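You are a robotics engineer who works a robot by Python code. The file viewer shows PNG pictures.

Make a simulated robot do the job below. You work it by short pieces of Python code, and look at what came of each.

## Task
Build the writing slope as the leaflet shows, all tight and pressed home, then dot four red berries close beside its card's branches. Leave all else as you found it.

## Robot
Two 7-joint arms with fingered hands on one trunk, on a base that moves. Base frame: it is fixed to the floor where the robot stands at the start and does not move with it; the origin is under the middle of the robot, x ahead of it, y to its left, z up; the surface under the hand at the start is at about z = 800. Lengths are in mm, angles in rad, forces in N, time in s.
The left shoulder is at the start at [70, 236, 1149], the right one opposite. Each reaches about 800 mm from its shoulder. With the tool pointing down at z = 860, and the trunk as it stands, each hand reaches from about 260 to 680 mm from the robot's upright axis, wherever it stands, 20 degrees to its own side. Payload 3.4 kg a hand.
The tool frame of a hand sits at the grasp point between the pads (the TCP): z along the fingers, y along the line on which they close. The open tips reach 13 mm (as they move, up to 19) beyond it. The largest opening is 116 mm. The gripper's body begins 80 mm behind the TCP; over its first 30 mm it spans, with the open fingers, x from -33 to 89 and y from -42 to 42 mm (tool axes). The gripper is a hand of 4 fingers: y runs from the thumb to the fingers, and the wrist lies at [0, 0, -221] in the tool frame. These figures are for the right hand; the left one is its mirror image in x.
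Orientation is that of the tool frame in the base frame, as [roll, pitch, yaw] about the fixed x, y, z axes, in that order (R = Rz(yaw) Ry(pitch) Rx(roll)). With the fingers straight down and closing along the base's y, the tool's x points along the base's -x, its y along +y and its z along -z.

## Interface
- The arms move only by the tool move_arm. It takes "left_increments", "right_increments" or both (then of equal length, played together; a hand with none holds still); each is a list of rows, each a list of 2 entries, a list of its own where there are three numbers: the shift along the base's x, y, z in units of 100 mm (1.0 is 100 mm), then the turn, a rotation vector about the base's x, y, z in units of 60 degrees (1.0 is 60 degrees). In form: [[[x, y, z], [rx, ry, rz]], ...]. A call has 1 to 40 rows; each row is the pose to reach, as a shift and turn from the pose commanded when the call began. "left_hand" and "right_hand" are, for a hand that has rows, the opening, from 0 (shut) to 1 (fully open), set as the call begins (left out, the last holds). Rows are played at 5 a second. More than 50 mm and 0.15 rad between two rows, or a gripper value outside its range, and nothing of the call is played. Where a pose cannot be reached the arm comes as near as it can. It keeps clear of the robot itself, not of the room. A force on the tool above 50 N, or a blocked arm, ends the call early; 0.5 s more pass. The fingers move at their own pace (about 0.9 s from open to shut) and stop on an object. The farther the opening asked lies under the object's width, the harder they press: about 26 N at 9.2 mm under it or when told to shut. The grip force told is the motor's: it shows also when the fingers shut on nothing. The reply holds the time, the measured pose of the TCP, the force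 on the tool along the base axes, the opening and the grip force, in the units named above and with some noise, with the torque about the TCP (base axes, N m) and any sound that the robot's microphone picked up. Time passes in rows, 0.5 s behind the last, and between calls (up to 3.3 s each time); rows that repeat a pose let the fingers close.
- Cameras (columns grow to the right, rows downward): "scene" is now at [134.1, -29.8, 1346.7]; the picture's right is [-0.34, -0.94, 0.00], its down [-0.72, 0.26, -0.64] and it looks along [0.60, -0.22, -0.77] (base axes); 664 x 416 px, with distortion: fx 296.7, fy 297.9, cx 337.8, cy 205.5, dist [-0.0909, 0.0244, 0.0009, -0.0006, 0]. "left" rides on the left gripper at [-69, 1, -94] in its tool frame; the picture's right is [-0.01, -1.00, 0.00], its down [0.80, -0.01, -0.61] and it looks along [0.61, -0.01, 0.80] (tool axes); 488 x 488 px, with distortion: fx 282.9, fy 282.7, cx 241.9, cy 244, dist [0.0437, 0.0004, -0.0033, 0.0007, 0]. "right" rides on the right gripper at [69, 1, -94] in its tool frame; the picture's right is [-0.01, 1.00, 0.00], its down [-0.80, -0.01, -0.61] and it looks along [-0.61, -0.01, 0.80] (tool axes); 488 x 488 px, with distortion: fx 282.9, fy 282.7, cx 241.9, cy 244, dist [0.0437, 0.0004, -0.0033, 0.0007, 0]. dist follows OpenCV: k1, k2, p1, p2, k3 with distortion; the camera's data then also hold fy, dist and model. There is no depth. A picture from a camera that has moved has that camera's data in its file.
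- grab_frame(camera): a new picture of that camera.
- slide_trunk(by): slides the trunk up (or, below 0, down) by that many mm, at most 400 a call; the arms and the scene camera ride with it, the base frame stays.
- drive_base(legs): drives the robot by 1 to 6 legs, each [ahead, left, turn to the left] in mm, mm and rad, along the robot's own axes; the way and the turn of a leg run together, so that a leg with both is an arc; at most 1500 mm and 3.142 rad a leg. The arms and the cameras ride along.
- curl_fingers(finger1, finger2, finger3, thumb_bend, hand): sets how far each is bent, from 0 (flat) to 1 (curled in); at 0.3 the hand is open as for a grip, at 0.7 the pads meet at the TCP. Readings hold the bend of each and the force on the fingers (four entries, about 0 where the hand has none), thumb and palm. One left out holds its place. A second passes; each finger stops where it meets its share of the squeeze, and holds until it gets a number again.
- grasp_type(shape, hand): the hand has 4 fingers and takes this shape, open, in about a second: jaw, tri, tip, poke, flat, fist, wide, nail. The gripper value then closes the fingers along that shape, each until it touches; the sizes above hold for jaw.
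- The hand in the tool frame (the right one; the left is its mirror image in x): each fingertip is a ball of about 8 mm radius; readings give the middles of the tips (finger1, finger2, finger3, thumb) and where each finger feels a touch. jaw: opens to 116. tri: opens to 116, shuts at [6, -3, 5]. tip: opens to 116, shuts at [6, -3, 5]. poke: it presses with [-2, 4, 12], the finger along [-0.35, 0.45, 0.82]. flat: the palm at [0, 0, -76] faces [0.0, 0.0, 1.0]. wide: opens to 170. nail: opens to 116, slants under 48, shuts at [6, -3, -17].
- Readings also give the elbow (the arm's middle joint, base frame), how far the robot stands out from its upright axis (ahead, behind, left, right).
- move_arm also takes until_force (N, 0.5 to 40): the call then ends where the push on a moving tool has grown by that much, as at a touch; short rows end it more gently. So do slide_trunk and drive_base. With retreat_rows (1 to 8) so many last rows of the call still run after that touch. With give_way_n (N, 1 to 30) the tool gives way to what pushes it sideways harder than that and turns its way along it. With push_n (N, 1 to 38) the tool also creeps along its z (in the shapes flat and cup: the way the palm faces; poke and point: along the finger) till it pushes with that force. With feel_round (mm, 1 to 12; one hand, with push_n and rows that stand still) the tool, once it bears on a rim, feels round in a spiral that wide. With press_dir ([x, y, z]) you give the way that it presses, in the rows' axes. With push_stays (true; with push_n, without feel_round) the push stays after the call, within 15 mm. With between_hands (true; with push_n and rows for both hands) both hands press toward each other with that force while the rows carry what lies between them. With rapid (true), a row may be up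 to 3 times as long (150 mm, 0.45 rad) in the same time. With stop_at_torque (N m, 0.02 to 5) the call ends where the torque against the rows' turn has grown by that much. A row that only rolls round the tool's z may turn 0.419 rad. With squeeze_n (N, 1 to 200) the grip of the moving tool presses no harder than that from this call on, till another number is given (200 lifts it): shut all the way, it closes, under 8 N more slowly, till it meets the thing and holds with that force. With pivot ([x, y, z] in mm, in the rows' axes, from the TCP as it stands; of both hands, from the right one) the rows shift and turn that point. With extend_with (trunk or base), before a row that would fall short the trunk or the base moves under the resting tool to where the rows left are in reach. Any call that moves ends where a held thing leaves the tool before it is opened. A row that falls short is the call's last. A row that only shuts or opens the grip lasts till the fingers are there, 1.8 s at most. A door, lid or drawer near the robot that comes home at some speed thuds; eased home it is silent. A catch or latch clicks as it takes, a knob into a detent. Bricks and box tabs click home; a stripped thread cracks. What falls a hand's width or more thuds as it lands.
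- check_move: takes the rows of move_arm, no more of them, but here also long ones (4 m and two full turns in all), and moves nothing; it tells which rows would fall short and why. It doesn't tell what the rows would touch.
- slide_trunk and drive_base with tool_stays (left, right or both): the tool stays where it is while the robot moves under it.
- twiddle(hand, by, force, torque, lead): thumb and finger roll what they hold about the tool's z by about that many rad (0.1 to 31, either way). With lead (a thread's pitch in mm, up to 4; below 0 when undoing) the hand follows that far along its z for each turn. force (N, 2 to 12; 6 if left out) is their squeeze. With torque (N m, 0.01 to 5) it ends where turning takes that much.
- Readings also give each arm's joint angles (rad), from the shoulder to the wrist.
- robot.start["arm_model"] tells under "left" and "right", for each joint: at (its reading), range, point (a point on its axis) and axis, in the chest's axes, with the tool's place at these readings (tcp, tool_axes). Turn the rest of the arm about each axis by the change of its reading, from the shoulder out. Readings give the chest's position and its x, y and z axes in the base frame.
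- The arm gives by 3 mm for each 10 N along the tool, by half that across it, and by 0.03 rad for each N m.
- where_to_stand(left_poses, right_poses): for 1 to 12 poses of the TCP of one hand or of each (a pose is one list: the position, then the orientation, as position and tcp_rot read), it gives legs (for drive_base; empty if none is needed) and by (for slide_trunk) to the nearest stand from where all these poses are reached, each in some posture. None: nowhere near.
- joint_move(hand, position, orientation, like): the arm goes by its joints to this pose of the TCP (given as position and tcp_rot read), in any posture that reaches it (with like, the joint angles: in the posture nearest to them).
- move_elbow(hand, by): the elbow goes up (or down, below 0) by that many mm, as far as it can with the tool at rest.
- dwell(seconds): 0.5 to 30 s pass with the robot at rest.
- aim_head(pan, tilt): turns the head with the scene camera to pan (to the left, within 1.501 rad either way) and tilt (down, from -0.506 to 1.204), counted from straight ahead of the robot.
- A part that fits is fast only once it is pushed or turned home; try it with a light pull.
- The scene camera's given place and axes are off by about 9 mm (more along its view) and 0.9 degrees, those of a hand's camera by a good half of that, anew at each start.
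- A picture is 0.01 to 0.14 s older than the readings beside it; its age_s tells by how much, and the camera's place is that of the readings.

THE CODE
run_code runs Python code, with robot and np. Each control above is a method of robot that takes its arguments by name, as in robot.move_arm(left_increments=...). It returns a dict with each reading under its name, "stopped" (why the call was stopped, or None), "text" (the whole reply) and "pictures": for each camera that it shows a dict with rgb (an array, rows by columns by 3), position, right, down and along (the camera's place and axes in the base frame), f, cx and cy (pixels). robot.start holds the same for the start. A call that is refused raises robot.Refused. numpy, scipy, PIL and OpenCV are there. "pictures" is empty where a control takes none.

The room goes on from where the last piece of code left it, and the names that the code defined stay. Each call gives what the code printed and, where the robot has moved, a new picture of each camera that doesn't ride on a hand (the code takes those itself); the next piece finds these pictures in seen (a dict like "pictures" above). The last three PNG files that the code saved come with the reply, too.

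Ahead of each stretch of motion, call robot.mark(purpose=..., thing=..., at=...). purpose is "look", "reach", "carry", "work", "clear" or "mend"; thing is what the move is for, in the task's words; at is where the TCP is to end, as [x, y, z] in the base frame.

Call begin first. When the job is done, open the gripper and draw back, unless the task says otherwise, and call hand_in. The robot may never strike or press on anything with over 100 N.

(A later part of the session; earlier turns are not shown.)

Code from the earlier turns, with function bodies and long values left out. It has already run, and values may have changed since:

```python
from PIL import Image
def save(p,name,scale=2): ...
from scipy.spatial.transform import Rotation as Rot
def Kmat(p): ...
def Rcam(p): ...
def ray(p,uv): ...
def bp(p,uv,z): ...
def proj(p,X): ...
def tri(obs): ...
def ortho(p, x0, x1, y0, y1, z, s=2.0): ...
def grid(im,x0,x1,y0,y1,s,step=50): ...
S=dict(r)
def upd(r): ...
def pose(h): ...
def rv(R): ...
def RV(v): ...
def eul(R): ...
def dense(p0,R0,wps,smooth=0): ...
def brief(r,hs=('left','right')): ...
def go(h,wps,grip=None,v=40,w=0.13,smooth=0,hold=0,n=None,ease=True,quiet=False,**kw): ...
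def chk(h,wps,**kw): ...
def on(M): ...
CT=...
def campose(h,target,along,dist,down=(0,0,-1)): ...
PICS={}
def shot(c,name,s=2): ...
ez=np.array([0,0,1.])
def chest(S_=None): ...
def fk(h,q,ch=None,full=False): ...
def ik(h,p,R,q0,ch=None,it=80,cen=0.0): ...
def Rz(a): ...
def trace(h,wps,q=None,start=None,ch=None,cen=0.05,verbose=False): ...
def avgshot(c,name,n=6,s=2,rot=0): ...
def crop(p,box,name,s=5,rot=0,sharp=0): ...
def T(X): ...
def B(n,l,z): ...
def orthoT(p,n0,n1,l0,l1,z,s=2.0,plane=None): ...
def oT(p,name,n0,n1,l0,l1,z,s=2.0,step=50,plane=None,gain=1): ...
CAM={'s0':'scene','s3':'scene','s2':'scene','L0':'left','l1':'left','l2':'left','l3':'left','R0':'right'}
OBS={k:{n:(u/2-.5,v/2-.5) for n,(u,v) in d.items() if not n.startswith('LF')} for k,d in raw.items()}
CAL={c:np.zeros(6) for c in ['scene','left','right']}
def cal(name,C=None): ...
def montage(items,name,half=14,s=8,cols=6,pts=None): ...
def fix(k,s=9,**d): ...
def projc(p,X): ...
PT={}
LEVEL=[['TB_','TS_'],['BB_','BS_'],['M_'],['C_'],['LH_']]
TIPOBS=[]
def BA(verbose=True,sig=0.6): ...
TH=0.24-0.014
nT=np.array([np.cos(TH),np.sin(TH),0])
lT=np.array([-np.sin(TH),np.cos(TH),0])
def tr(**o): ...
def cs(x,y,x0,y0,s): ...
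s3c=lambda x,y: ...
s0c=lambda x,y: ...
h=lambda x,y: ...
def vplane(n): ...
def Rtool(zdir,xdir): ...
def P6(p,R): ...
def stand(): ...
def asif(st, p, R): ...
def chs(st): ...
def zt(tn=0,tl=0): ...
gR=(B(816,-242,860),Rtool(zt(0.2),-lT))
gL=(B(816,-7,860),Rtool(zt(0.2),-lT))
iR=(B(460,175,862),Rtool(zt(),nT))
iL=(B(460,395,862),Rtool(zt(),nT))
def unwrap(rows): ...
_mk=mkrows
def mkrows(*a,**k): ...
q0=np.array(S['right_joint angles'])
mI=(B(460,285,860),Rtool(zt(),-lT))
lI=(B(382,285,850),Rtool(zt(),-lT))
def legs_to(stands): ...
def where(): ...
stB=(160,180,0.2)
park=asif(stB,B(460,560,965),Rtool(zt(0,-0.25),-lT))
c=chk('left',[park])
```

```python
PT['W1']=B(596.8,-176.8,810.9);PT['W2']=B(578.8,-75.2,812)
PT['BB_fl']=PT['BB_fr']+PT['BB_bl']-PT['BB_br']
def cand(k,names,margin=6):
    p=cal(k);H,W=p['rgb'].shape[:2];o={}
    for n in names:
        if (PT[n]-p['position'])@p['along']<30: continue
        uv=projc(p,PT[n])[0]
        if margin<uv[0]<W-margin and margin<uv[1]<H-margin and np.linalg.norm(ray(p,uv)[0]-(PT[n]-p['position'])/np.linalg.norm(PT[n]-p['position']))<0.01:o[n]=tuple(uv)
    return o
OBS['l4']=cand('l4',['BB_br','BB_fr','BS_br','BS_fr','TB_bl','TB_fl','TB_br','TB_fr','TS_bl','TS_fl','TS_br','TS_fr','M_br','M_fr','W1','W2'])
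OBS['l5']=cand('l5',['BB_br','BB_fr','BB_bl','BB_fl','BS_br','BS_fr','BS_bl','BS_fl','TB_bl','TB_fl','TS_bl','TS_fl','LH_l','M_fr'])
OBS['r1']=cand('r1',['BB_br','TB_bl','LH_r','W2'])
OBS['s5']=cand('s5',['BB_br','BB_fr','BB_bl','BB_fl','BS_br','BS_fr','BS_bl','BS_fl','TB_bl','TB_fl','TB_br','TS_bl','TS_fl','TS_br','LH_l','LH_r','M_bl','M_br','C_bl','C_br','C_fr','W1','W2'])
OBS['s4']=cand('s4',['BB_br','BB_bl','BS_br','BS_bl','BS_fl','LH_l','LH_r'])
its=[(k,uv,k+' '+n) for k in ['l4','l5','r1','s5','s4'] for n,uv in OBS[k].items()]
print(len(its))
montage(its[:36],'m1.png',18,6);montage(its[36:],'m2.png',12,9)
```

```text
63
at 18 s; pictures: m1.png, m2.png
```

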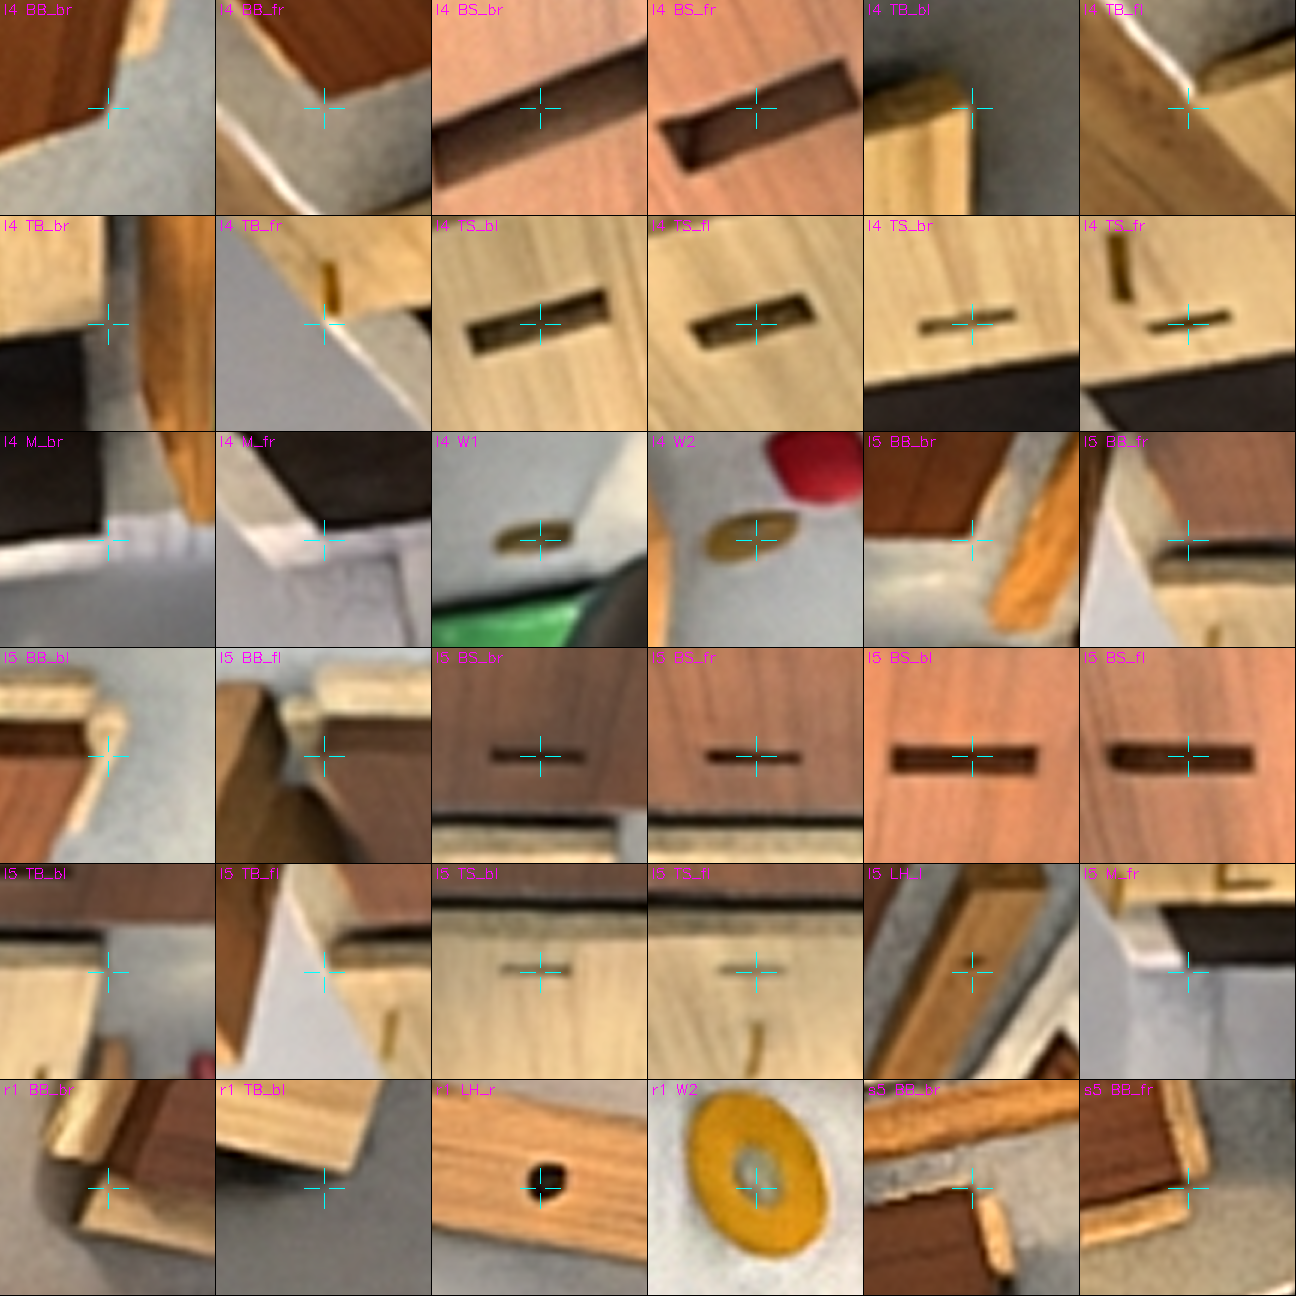

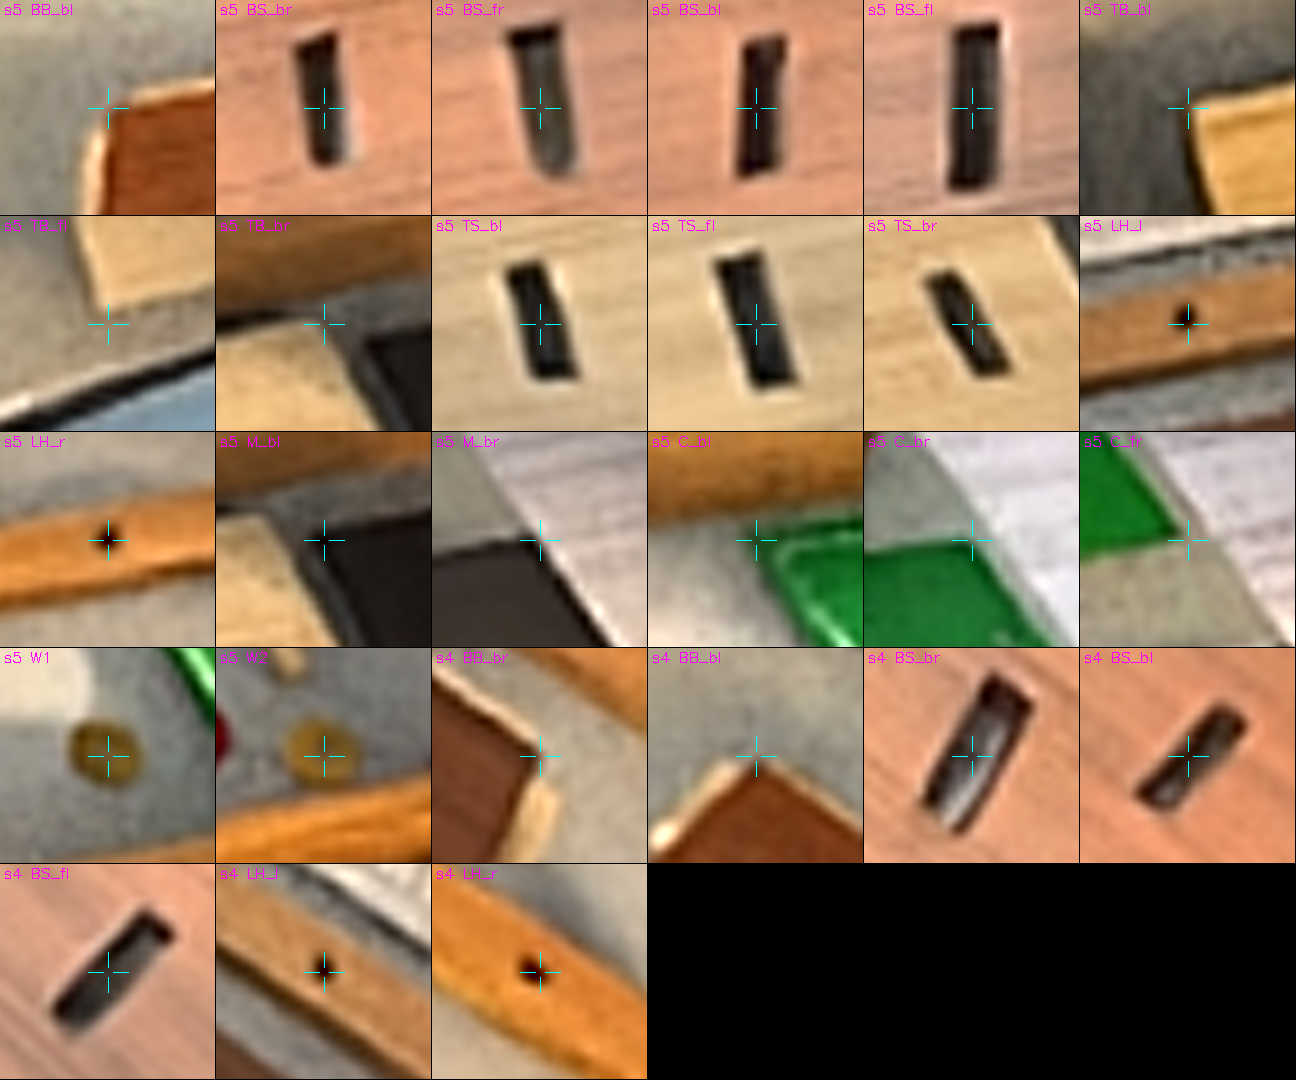

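```python
fix('l4',6,BB_br=(0,11),BB_fr=(2,-8),BS_br=(-2,9),BS_fr=(2,8),TB_bl=(0,-2),TB_fl=(5,-9),TB_br=(-5,3),TB_fr=None,TS_bl=(-1,-2),TS_fl=(-3,-2),TS_br=(-4,-2),TS_fr=(0,-2),M_br=(-5,-9),M_fr=(-2,-7),W1=(-6,-3),W2=(-4,-4))
fix('l5',6,BB_br=(-2,-2),BB_fr=(0,-2),BB_bl=(-10,4),BB_fl=(-5,-4),BS_br=(-3,-1),BS_fr=(-2,1),BS_bl=(-7,3),BS_fl=(-6,2),TB_bl=(-6,-4),TB_fl=(0,-2),TS_bl=(-3,-2),TS_fl=(-3,-2),LH_l=(2,-9),M_fr=(-3,-6))
fix('r1',6,BB_br=(18,-3),TB_bl=(26,-15),LH_r=(7,-7),W2=(1,-14))
fix('s5',6,BB_br=(0,-3),BB_fr=(-2,-9))
fix('s5',9,BB_bl=(3,2),BS_br=(-1,-7),BS_fr=(2,-6),BS_bl=(5,0),BS_fl=(2,-1),TB_bl=(2,-4),TB_fl=(-7,-9),TB_br=(-2,-9),TS_bl=(0,-3),TS_fl=(-1,-4),TS_br=(-4,0),LH_l=(-1,-6),LH_r=(0,-2),M_bl=(-12,-12),M_br=(-7,-5),C_bl=(-6,-10),C_br=(-2,-1),C_fr=(-7,-4),W1=(-2,-3),W2=(-2,-4))
fix('s4',9,BB_br=(0,-1),BB_bl=(4,3),BS_br=(5,-2),BS_bl=(3,1),BS_fl=(5,0),LH_l=(0,-2),LH_r=(-6,-2))
OBS['s3']['W1']=s3c(825,747);OBS['s0']['W1']=s0c(866,560);OBS['l1']['W1']=h(413,638);OBS['l1']['W2']=h(407,544)
LEVEL.append(['W'])
BA()
for n in PT:print(n,T(PT[n]).round(1))
crop(PICS['R0'],(0,140,488,320),'c1.png',3,sharp=0.5)
crop(PICS['L0'],(0,140,488,320),'c2.png',3,sharp=0.5)
```

```text
scene [-4.4 -2.1 -3.9] [-0.008  0.004  0.014] +- [1.096 1.725 1.482 0.002 0.002 0.001]
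left [ 1.  -2.9  1.1] [-0.012  0.003 -0.006] +- [0.642 1.245 1.23  0.002 0.002 0.002]
right [-0.8  3.3  4.6] [-0.005  0.002 -0.   ] +- [1.398 1.474 1.57  0.003 0.004 0.003]
s0 rms 0.48 [('TB_fr', [1.2, -1.2]), ('T_br', [-1.4, -0.9])] [ 0.046 -0.054 -0.02   0.001  0.    -0.   ]
s3 rms 0.43 [('BB_br', [0.8, -1.3])] [-0.008 -0.07   0.099  0.    -0.     0.   ]
L0 rms 0.30 [] [ 0.084 -0.084 -0.026  0.     0.     0.   ]
l1 rms 0.46 [('BB_br', [-1.9, 0.1])] [-0.137  0.032  0.094  0.    -0.    -0.   ]
R0 rms 0.33 [] [ 0.113  0.012 -0.112  0.     0.     0.   ]
l3 rms 0.20 [] [ 0.089  0.011  0.036 -0.     0.     0.   ]
l4 rms 0.36 [] [-0.041 -0.053 -0.118 -0.    -0.    -0.001]
l5 rms 0.18 [] [ 0.011  0.069  0.018 -0.     0.     0.   ]
r1 rms 0.34 [] [-0.121  0.014  0.135 -0.    -0.    -0.   ]
s5 rms 0.22 [] [ 0.033  0.096 -0.065 -0.001  0.001  0.   ]
s4 rms 0.20 [] [-0.085  0.022 -0.018 -0.    -0.001  0.   ]
BB_bl [580.7 431.8 823.6]
BB_br [579.1 132.8 823.6]
BB_fr [328.5 132.8 823.3]
BS_bl [499.8 393.  823.6]
BS_br [498.6 173.1 823.7]
BS_fl [409.8 393.2 823.6]
BS_fr [409.2 173.9 823.8]
C_bl [ 742.9 -206.5  816.7]
C_br [ 742.9 -339.3  816.6]
C_fl [ 561.8 -206.7  816.6]
C_fr [ 562.  -339.   816.5]
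LH_l [609.5 269.3 819.6]
LH_r [613.2  70.2 819.7]
M_bl [ 525.6 -198.3  817.8]
M_br [ 524.5 -344.6  817.8]
M_fl [ 330.  -196.6  817.8]
M_fr [ 329.9 -344.7  817.8]
TB_bl [530.7  96.5 824.8]
TB_br [ 529.3 -184.6  824.8]
TB_fl [308.3  97.1 824.6]
TB_fr [ 307.  -184.8  824.5]
TS_bl [458.8  66.9 824.8]
TS_br [ 458.3 -153.8  824.7]
TS_fl [379.   67.2 824.8]
TS_fr [ 377.4 -152.3  824.8]
T_br [ 852.7 -434.   801.5]
W1 [ 596.8 -177.5  809.8]
W2 [579.  -76.6 809.8]
BB_fl [330.5 433.6 823.6]
at 18 s; pictures: c1.png, c2.png
```

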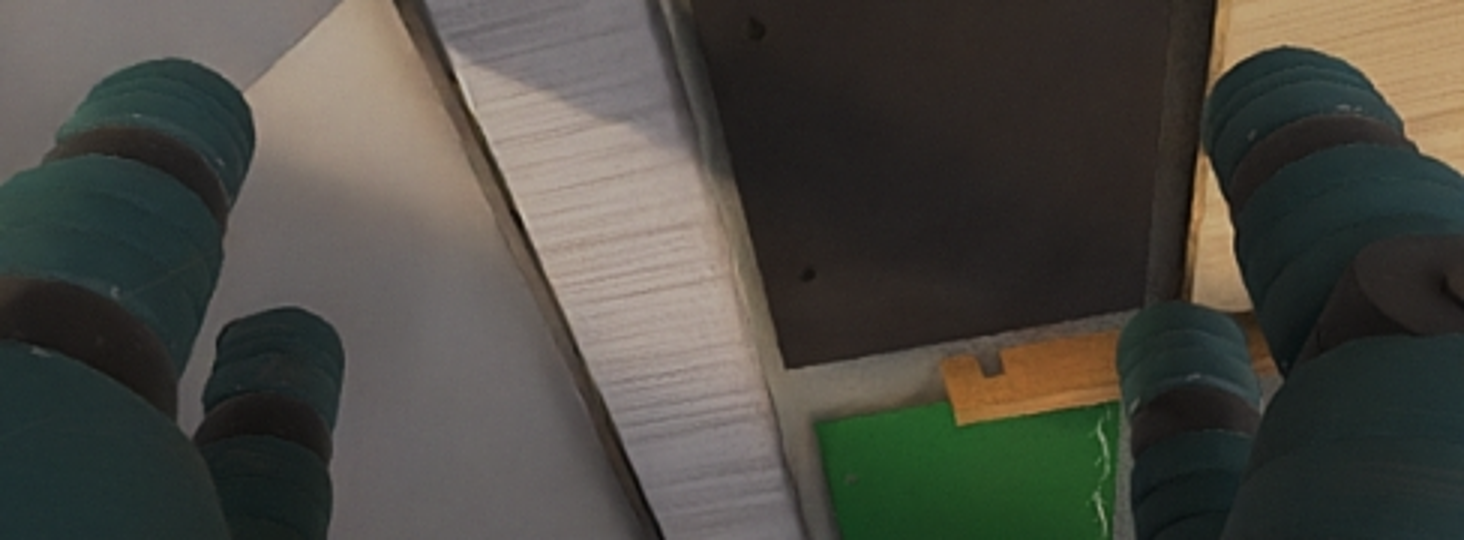

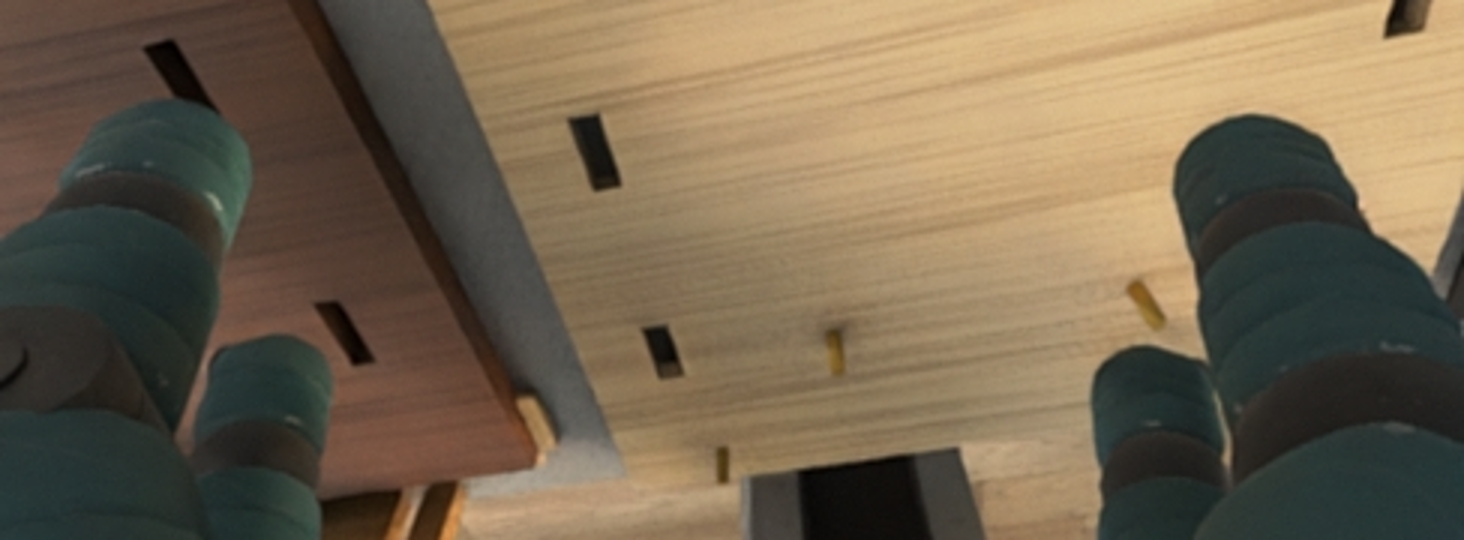

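```python
def mount(k,hh,st):
    p=PICS[k];pp=np.array(st[hh+'_position']);R=Rot.from_euler('xyz',st[hh+'_tcp_rot']).as_matrix()
    return R.T@(p['position']-pp),R.T@Rcam(p)
for hh,k in [('left','l5'),('right','r1')]:
    print(mount(k,hh,S),CT[hh])
sil={'right':{(19,-66,5):[(160,58),(205,66),(240,93),(255,130),(110,72)],(19,66,5):[(1290,46),(1245,56),(1215,83),(1203,120),(1335,58)],(-19,-66,5):[(285,307),(320,316),(341,338),(345,360),(245,314)],(-19,66,5):[(1178,301),(1145,309),(1122,331),(1116,355),(1215,308)]},
'left':{(-19,66,5):[(178,99),(220,111),(245,137),(252,172),(125,108)],(-19,-66,5):[(1252,114),(1210,126),(1183,152),(1174,185),(1295,126)],(19,66,5):[(285,334),(315,346),(331,372),(245,342)],(19,-66,5):[(1140,346),(1110,356),(1093,385),(1175,352)]}}
MT={'left':[],'right':[]}
for hh,k in [('left','l5'),('right','r1'),('left','L0'),('right','R0')]:
    MT[hh].append(mount(k,hh,S if k in('l5','r1') else robot.start))
CT={hh:(np.mean([m[0] for m in MT[hh]],0),on(np.mean([m[1] for m in MT[hh]],0))) for hh in MT};print(CT)
pid=dict(PICS['R0']);pid['right'],pid['down'],pid['along']=np.eye(3)
SR={hh:[(np.array(c,float),ray(pid,[cs(x,y,0,140,3) for x,y in v])) for c,v in sil[hh].items()] for hh in sil}
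def tipd(C):
    out=[]
    for hh in SR:
        o=CT[hh][0]+CT[hh][1]@C[hh][:3];R=CT[hh][1]@RV(C[hh][3:])
        for c,d in SR[hh]: out+=list(np.linalg.norm(np.cross(d@R.T,c-o),axis=1))
    return np.array(out)
print(tipd(CAL).round(1))
TIPOBS[:]=[lambda C,X:(lambda d:np.r_[(d-d.mean())/0.5,(d.mean()-8.5)/0.7])(tipd(C))]
BA();print(tipd(CAL).round(1))
for n in PT:
    if n[0] in 'BW':print(n,T(PT[n]).round(1))
```

```text
(array([-70.478,   0.136, -92.119]), array([[-0.009,  0.793,  0.61 ],
       [-1.   , -0.008, -0.004],
       [ 0.002, -0.61 ,  0.793]])) (array([-69.,   1., -94.]), array([[-0.009,  0.795,  0.607],
       [-1.   , -0.007, -0.006],
       [ 0.   , -0.607,  0.795]]))
(array([ 67.057,   1.305, -92.668]), array([[-0.008, -0.798, -0.603],
       [ 1.   , -0.008, -0.003],
       [-0.002, -0.603,  0.798]])) (array([ 69.,   1., -94.]), array([[-0.009, -0.795, -0.607],
       [ 1.   , -0.007, -0.006],
       [-0.   , -0.607,  0.795]]))
{'left': (array([-69.445,  -0.112, -92.878]), array([[-0.008,  0.794,  0.608],
       [-1.   , -0.007, -0.005],
       [ 0.   , -0.608,  0.794]])), 'right': (array([ 67.829,   1.806, -92.732]), array([[-0.008, -0.796, -0.605],
       [ 1.   , -0.007, -0.005],
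       [-0.   , -0.605,  0.796]]))}
[6.4 7.4 8.4 9.2 6.4 6.7 7.2 7.4 7.7 6.8 7.6 8.6 9.2 9.3 7.4 7.5 7.5 7.6 7.8 8.1 7.4 8.  8.  7.9 7.5 7.5 7.5 7.5 7.5 7.4 8.1 8.  7.7 8.  7.9 7.8 7.3 8.1]
scene [-4.9 -1.6 -4.7] [-0.007  0.004  0.014] +- [1.05  1.46  0.769 0.002 0.002 0.001]
left [ 0.8 -2.9  1. ] [-0.013  0.003 -0.006] +- [0.325 0.366 0.389 0.001 0.001 0.001]
right [-1.6  2.6  3.1] [-0.008  0.002  0.001] +- [0.501 0.478 0.406 0.002 0.003 0.002]
s0 rms 0.50 [('TB_fr', [1.3, -1.1]), ('T_br', [-1.5, -1.1])] [ 0.073 -0.051 -0.042  0.001  0.001 -0.   ]
s3 rms 0.42 [] [-0.034 -0.061  0.079  0.    -0.     0.   ]
L0 rms 0.31 [] [ 0.204 -0.04  -0.024  0.     0.     0.   ]
l1 rms 0.45 [('BB_br', [-1.9, 0.0])] [-0.162  0.046  0.036 -0.    -0.    -0.   ]
R0 rms 0.33 [] [ 0.15  -0.003 -0.03   0.     0.     0.   ]
l3 rms 0.19 [] [ 0.084  0.     0.027 -0.     0.     0.   ]
l4 rms 0.37 [] [-0.025 -0.007 -0.094 -0.    -0.    -0.   ]
l5 rms 0.17 [] [0.023 0.041 0.02  0.    0.    0.   ]
r1 rms 0.38 [] [-0.059  0.098  0.21  -0.001 -0.    -0.   ]
s5 rms 0.23 [] [ 0.05   0.097 -0.041 -0.001  0.001  0.   ]
s4 rms 0.21 [] [-0.105  0.011 -0.003 -0.    -0.001  0.   ]
[7.1 7.3 7.5 7.8 7.8 7.3 7.7 7.7 7.7 7.3 7.8 8.  8.1 8.  8.4 7.7 7.6 7.7 7.8 8.3 7.4 7.8 7.8 7.6 7.6 7.4 7.5 7.5 7.6 7.3 8.  7.8 7.4 8.  7.8 7.8 7.3 8. ]
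BB_bl [580.6 431.8 823.8]
BB_br [578.9 132.7 823.9]
BB_fr [328.3 132.8 823.5]
BS_bl [499.7 392.9 823.9]
BS_br [498.5 172.9 823.9]
BS_fl [409.7 393.2 823.9]
BS_fr [409.  173.9 824. ]
W1 [ 596.7 -177.9  810.1]
W2 [578.7 -77.2 810.1]
BB_fl [330.4 433.7 823.9]
at 18 s; pictures: none, as the robot has not moved
```

```python
for k,pp,rr in [('l1',[544.2,254.1,999.6],[-3.141,0.002,-1.147]),('l3',[510.9,470.2,1013.0],[-3.141,-0.3,0.231]),('l4',[373.5,314.1,964.3],[-3.139,-0.249,-1.769])]:
    print(k,mount(k,'left',{'left_position':pp,'left_tcp_rot':rr})[0])
for k in ['l5']:print(mount(k,'left',S)[0],mount('r1','right',S)[0],S['left_position'],S['right_position'])
_avg=avgshot
def avgshot(c,name,n=4,s=2,rot=0):
    p=_avg(c,name,n,s,rot);CAM[name]=c;p['S']=dict(S);return p
ims=[]
for k,c in [('l4',(454,173)),('s5',(454,173)),('l5',(454,393)),('s5',(454,393))]:
    ims.append(grid(orthoT(cal(k),c[0]-70,c[0]+70,c[1]-20,c[1]+20,823.9,7),c[0]-70,c[0]+70,c[1]-20,c[1]+20,7,10))
Image.fromarray(np.hstack(ims)).save('o1.png')
ims=[grid(orthoT(cal(k),800,920,-120,110,0,5,vplane(812)),800,920,-120,110,5,10) for k in ['r1','s3']]
Image.fromarray(np.vstack(ims)).save('o2.png')
ims=[grid(orthoT(cal(k),800,920,-360,-130,0,4,vplane(812)),800,920,-360,-130,4,10) for k in ['R0','s5','s3']]
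Image.fromarray(np.vstack(ims)).save('o3.png')
```

```text
l1 [-69.348   0.778 -93.462]
l3 [-68.868   0.21  -94.262]
l4 [-68.831   0.752 -93.55 ]
[-70.478   0.136 -92.119] [ 67.057   1.305 -92.668] [323.4, 652.6, 966.0] [583.4, 160.1, 1003.6]
at 18 s; pictures: o1.png, o2.png, o3.png
```

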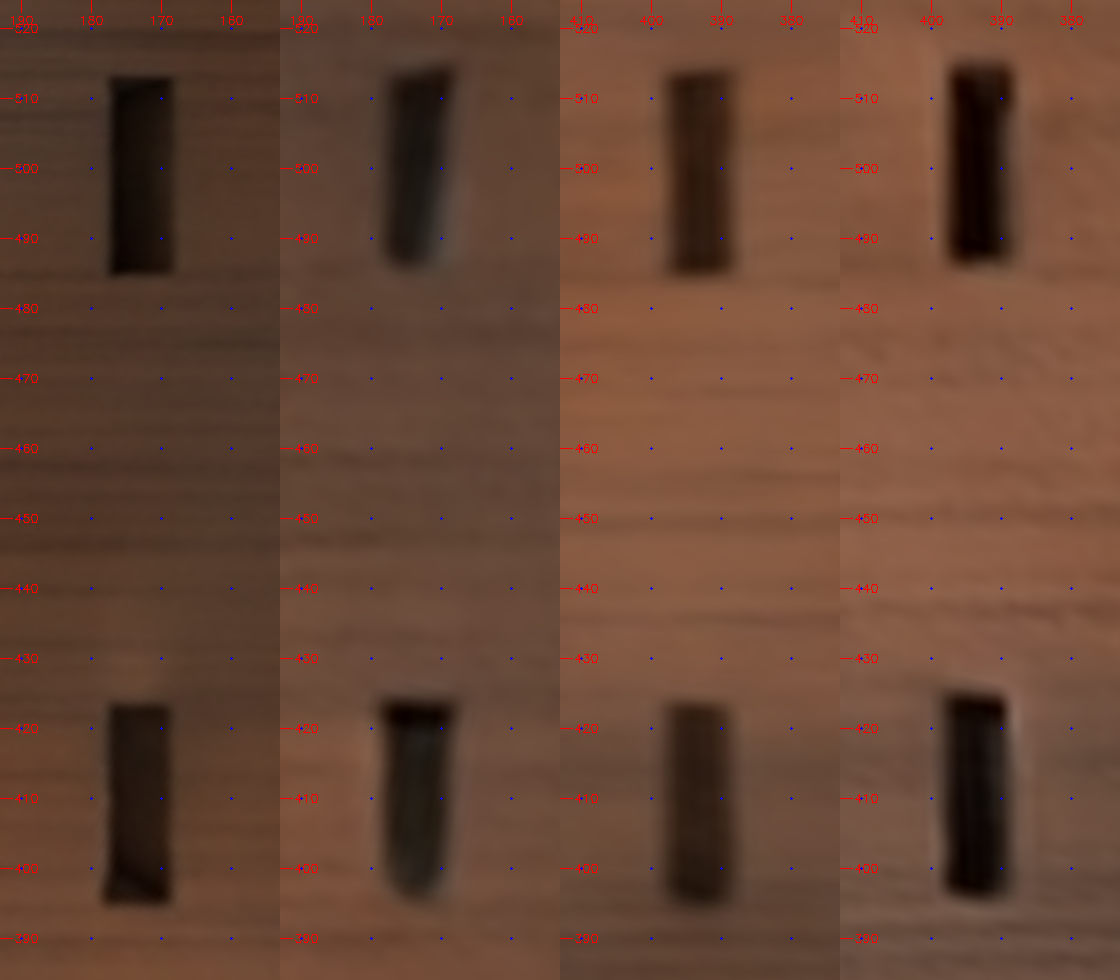

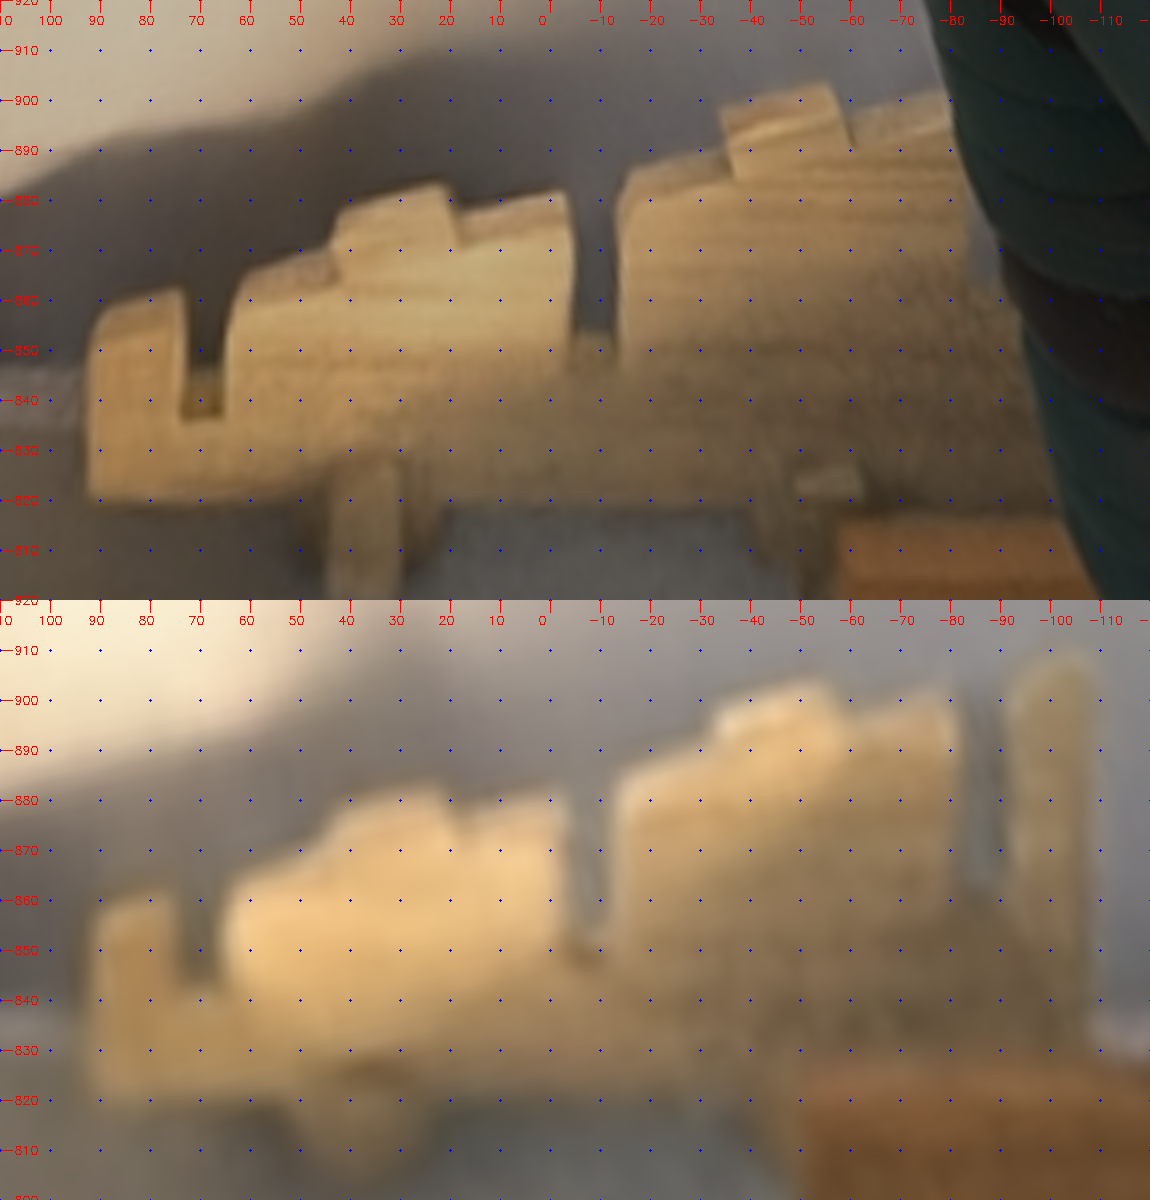

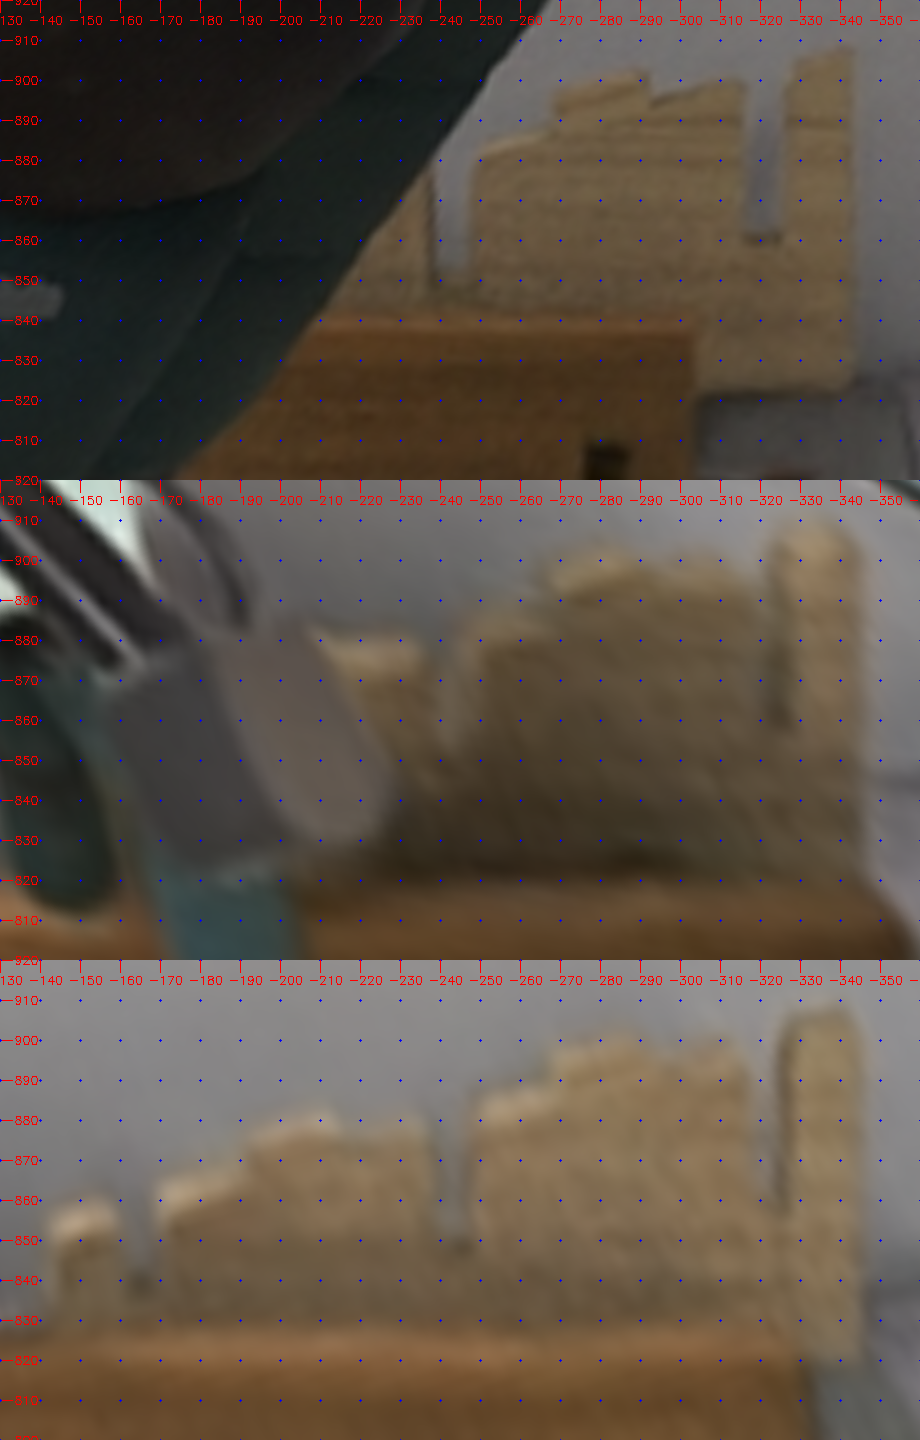

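```python
CT['left']=(np.array([-68.9,0.6,-93.8]),CT['left'][1]);CT['right']=(np.array([68.8,1.4,-93.6]),CT['right'][1])
BA(False)
Rg=Rtool(zt(0.15),-lT);gp=B(816,-8.7,858)
pre=gp+ez*75-nT*3
robot.mark(purpose="reach",thing="side panel",at=list(map(float,gp)))
wp=[(B(760,-5,975),Rg),(pre,Rg)]
c=chk('right',wp+[(gp,Rg)])
if 'every row' in c['text']:
    go('right',wp,grip=0.28,smooth=30,hold=1);where();print(S['right_fingertips'],S['right_bend'])
    avgshot('right','r2');print(mount('r2','right',S)[0])
    p=avgshot('scene','s6');crop(p,(290,0,530,220),'c1.png',5,sharp=.7)
```

```text
16 rows: every row is in reach
right fingertips at the last pose, as now bent (base frame): [[738.0, 141.0, 843.0], [730.0, 178.0, 843.0], [857.0, 207.0, 863.0], [866.0, 170.0, 863.0]]
right p [793.6, 174.0, 932.7] rot [-2.993, -0.008, -1.346] F [0.1, -0.1, 0.8] M [0.01, -0.02, 0.01] open 32.5 grip 0.2 
   ff [0.1, 0.0, 0.0, 0.1, 0.0, 0.0] q [1.401, 0.77, -1.255, 1.225, -1.848, 1.593, 0.614] elb [539.6, -38.5, 1117.4]
  > right joints allow a turn about the tool's z of: [2.443, -3.491]
stand [155.7 182.1] 0.197 chest z 1142.4
left T [461.4 563.5 966. ] elbow [ 166.  701. 1141.]
right T [812.4  -8.3 932.7] elbow [ 517. -158. 1117.]
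[[19.0, 24.2, 5.0], [-19.7, 23.5, 3.9], [-18.1, -24.3, 4.8], [19.0, -24.0, 5.3]] [0.59, 0.59, 0.59, 0.59]
[ 68.165   1.597 -94.839]
at 23 s; pictures: scene, r2.png, s6.png, c1.png
```

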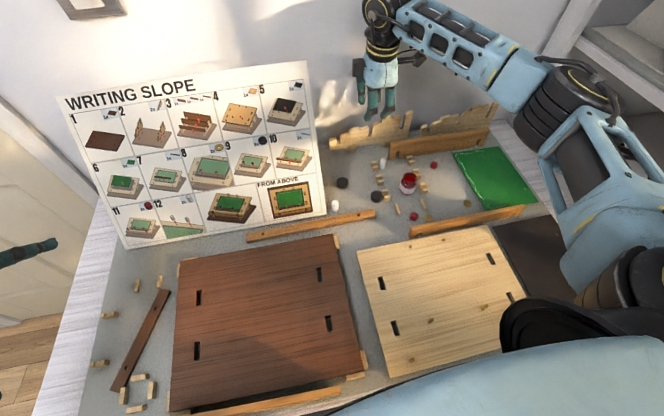

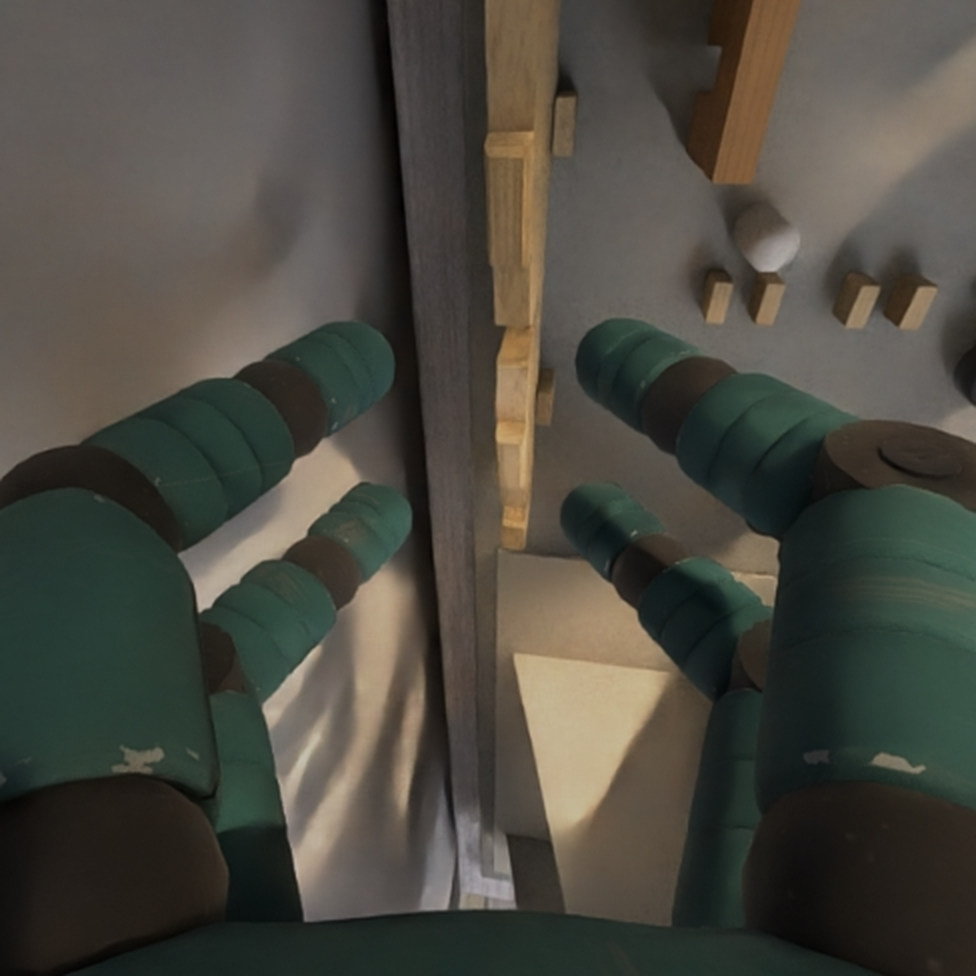

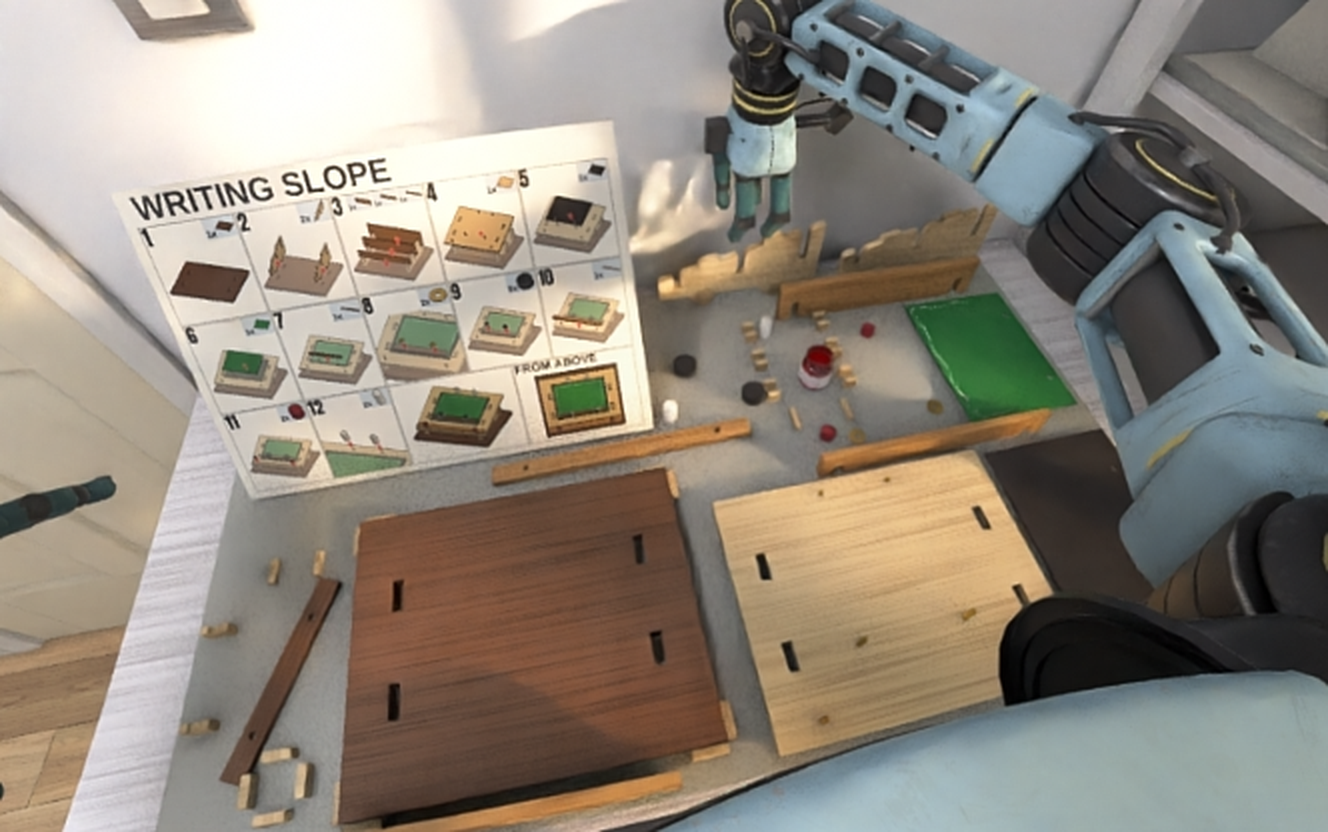

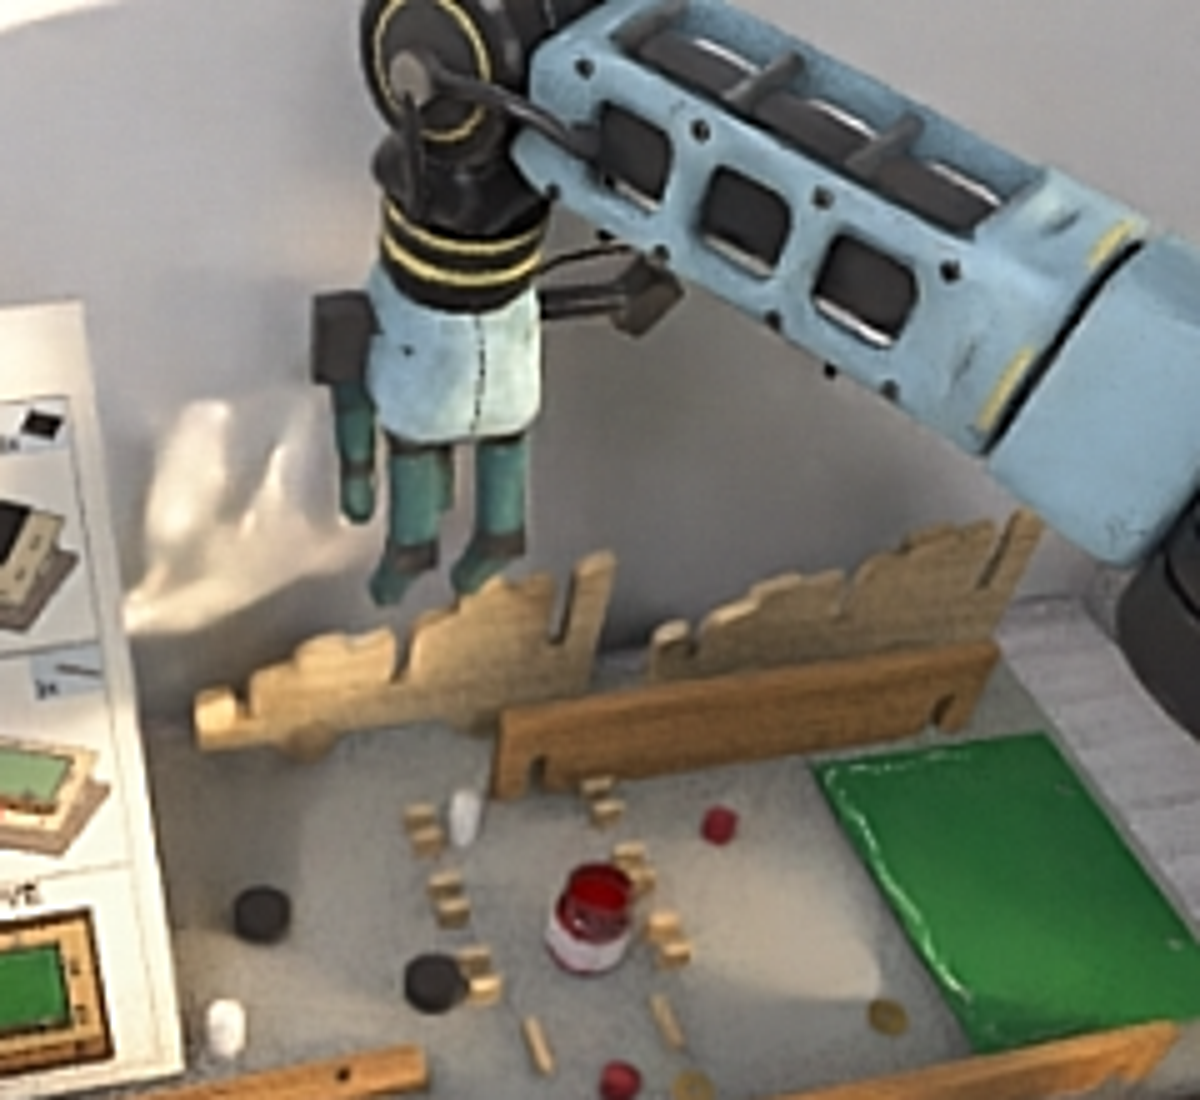

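```python
p=cal('r2')
for uv,z in [((487,140),896),((533,140),896),((497,325),879),((530,325),879),((502,546),852),((526,546),852),((488,10),893),((540,10),893)]:print(T(bp(p,h(*uv),z)).round(1))
print('table back edge',T(bp(p,h(400,150),801)),'felt',T(bp(p,h(470,150),808)))
print('wall (sun patch)')
oT(p,'o1.png',740,860,-100,110,882,6,10);
```

```text
[817.  -56.6 896. ]
[808.  -56.7 896. ]
[816.9 -13.5 879. ]
[808.1 -13.9 879. ]
[817.6  92.  852. ]
[807.6  90.7 852. ]
[817.2 -75.3 893. ]
[808.  -75.1 893. ]
table back edge [861.538 -43.084 801.   ] felt [835.598 -44.297 808.   ]
wall (sun patch)
at 23 s; pictures: o1.png
```

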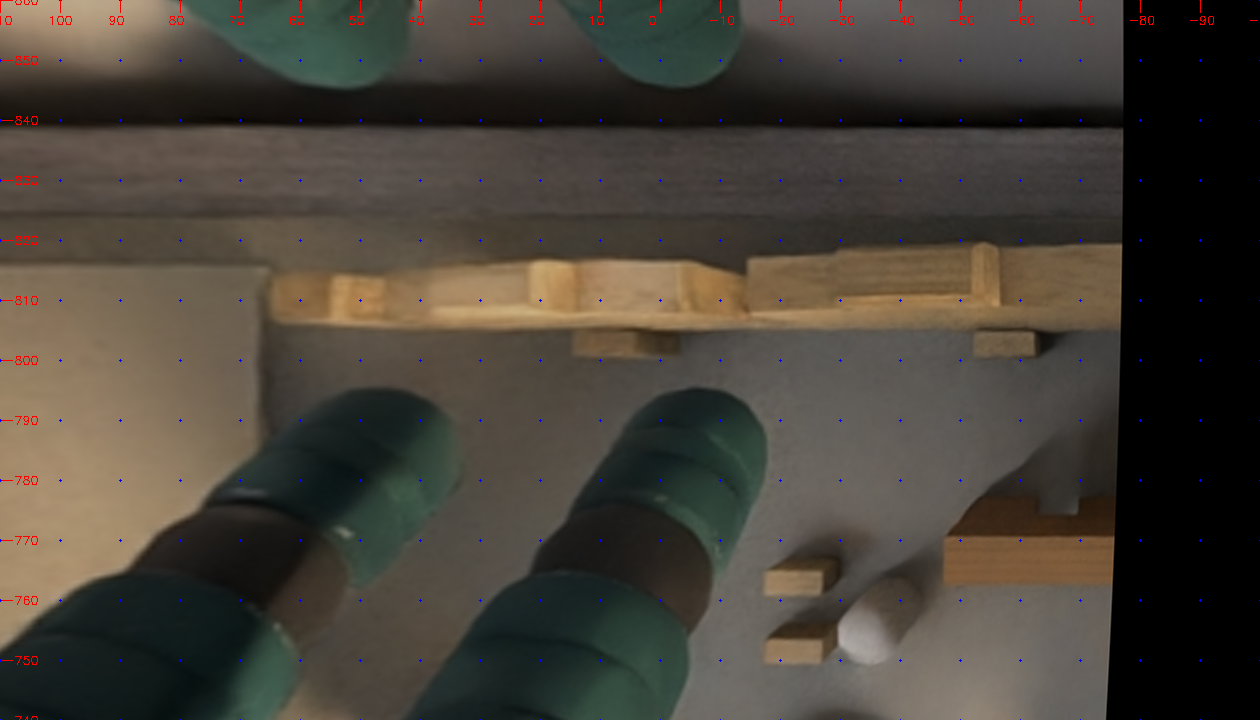

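```python
gp=B(811.8,-8.4,861)
robot.mark(purpose="reach",thing="side panel",at=list(map(float,gp)))
go('right',[(gp,Rg)],v=22,hold=1);where()
r=go('right',[(pose('right')[0],None)],grip=0,n=1,hold=2,squeeze_n=12);where();print(S['right_fingertips'],S['right_bend'])
G1=pose('right')
p=avgshot('right','r3');print(mount('r3','right',S)[0])
```

```text
right p [794.3, 171.6, 860.6] rot [-2.993, 0.001, -1.344] F [-0.4, 0.1, 0.1] M [-0.04, 0.02, 0.0] open 32.5 grip 0.1 
   ff [0.0, 0.1, 0.0, 0.0, 0.0, 0.1] q [1.276, 0.77, -1.285, 1.208, -1.881, 1.442, 0.614] elb [534.2, -44.6, 1089.6]
  > right joints allow a turn about the tool's z of: [2.443, -3.491]
stand [155.7 182.1] 0.197 chest z 1142.4
left T [461.4 563.4 966. ] elbow [ 166.  701. 1141.]
right T [812.6 -10.8 860.6] elbow [ 511. -163. 1090.]
right p [794.2, 171.4, 860.3] rot [-2.995, 0.001, -1.345] F [-0.6, 0.2, -0.3] M [-0.01, 0.02, 0.01] open 5.5 grip 12.3 
   ff [11.1, 11.1, 10.7, 0.1, 11.0, 0.0] q [1.276, 0.77, -1.285, 1.208, -1.88, 1.443, 0.613] elb [534.2, -44.6, 1089.6]
  > left_mean force: [-0.07, 0.17, 0.03]
  > right_mean force: [-0.09, 0.03, 0.13]
  > right_touch: [[18.7, 4.8, 4.6], [-19.4, 5.0, 4.8], [-18.9, -4.7, 3.9], [19.5, -3.6, 4.4]]
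  > right joints allow a turn about the tool's z of: [2.443, -3.491]
stand [155.7 182.1] 0.197 chest z 1142.4
left T [461.5 563.4 966.1] elbow [ 166.  701. 1141.]
right T [812.4 -10.9 860.3] elbow [ 511. -163. 1090.]
[[19.1, 10.1, 3.8], [-19.0, 10.6, 4.5], [-19.0, -9.6, 4.1], [19.1, -9.9, 4.5]] [0.69, 0.69, 0.69, 0.68]
[ 68.182   1.993 -95.281]
at 26 s; pictures: scene, r3.png
```

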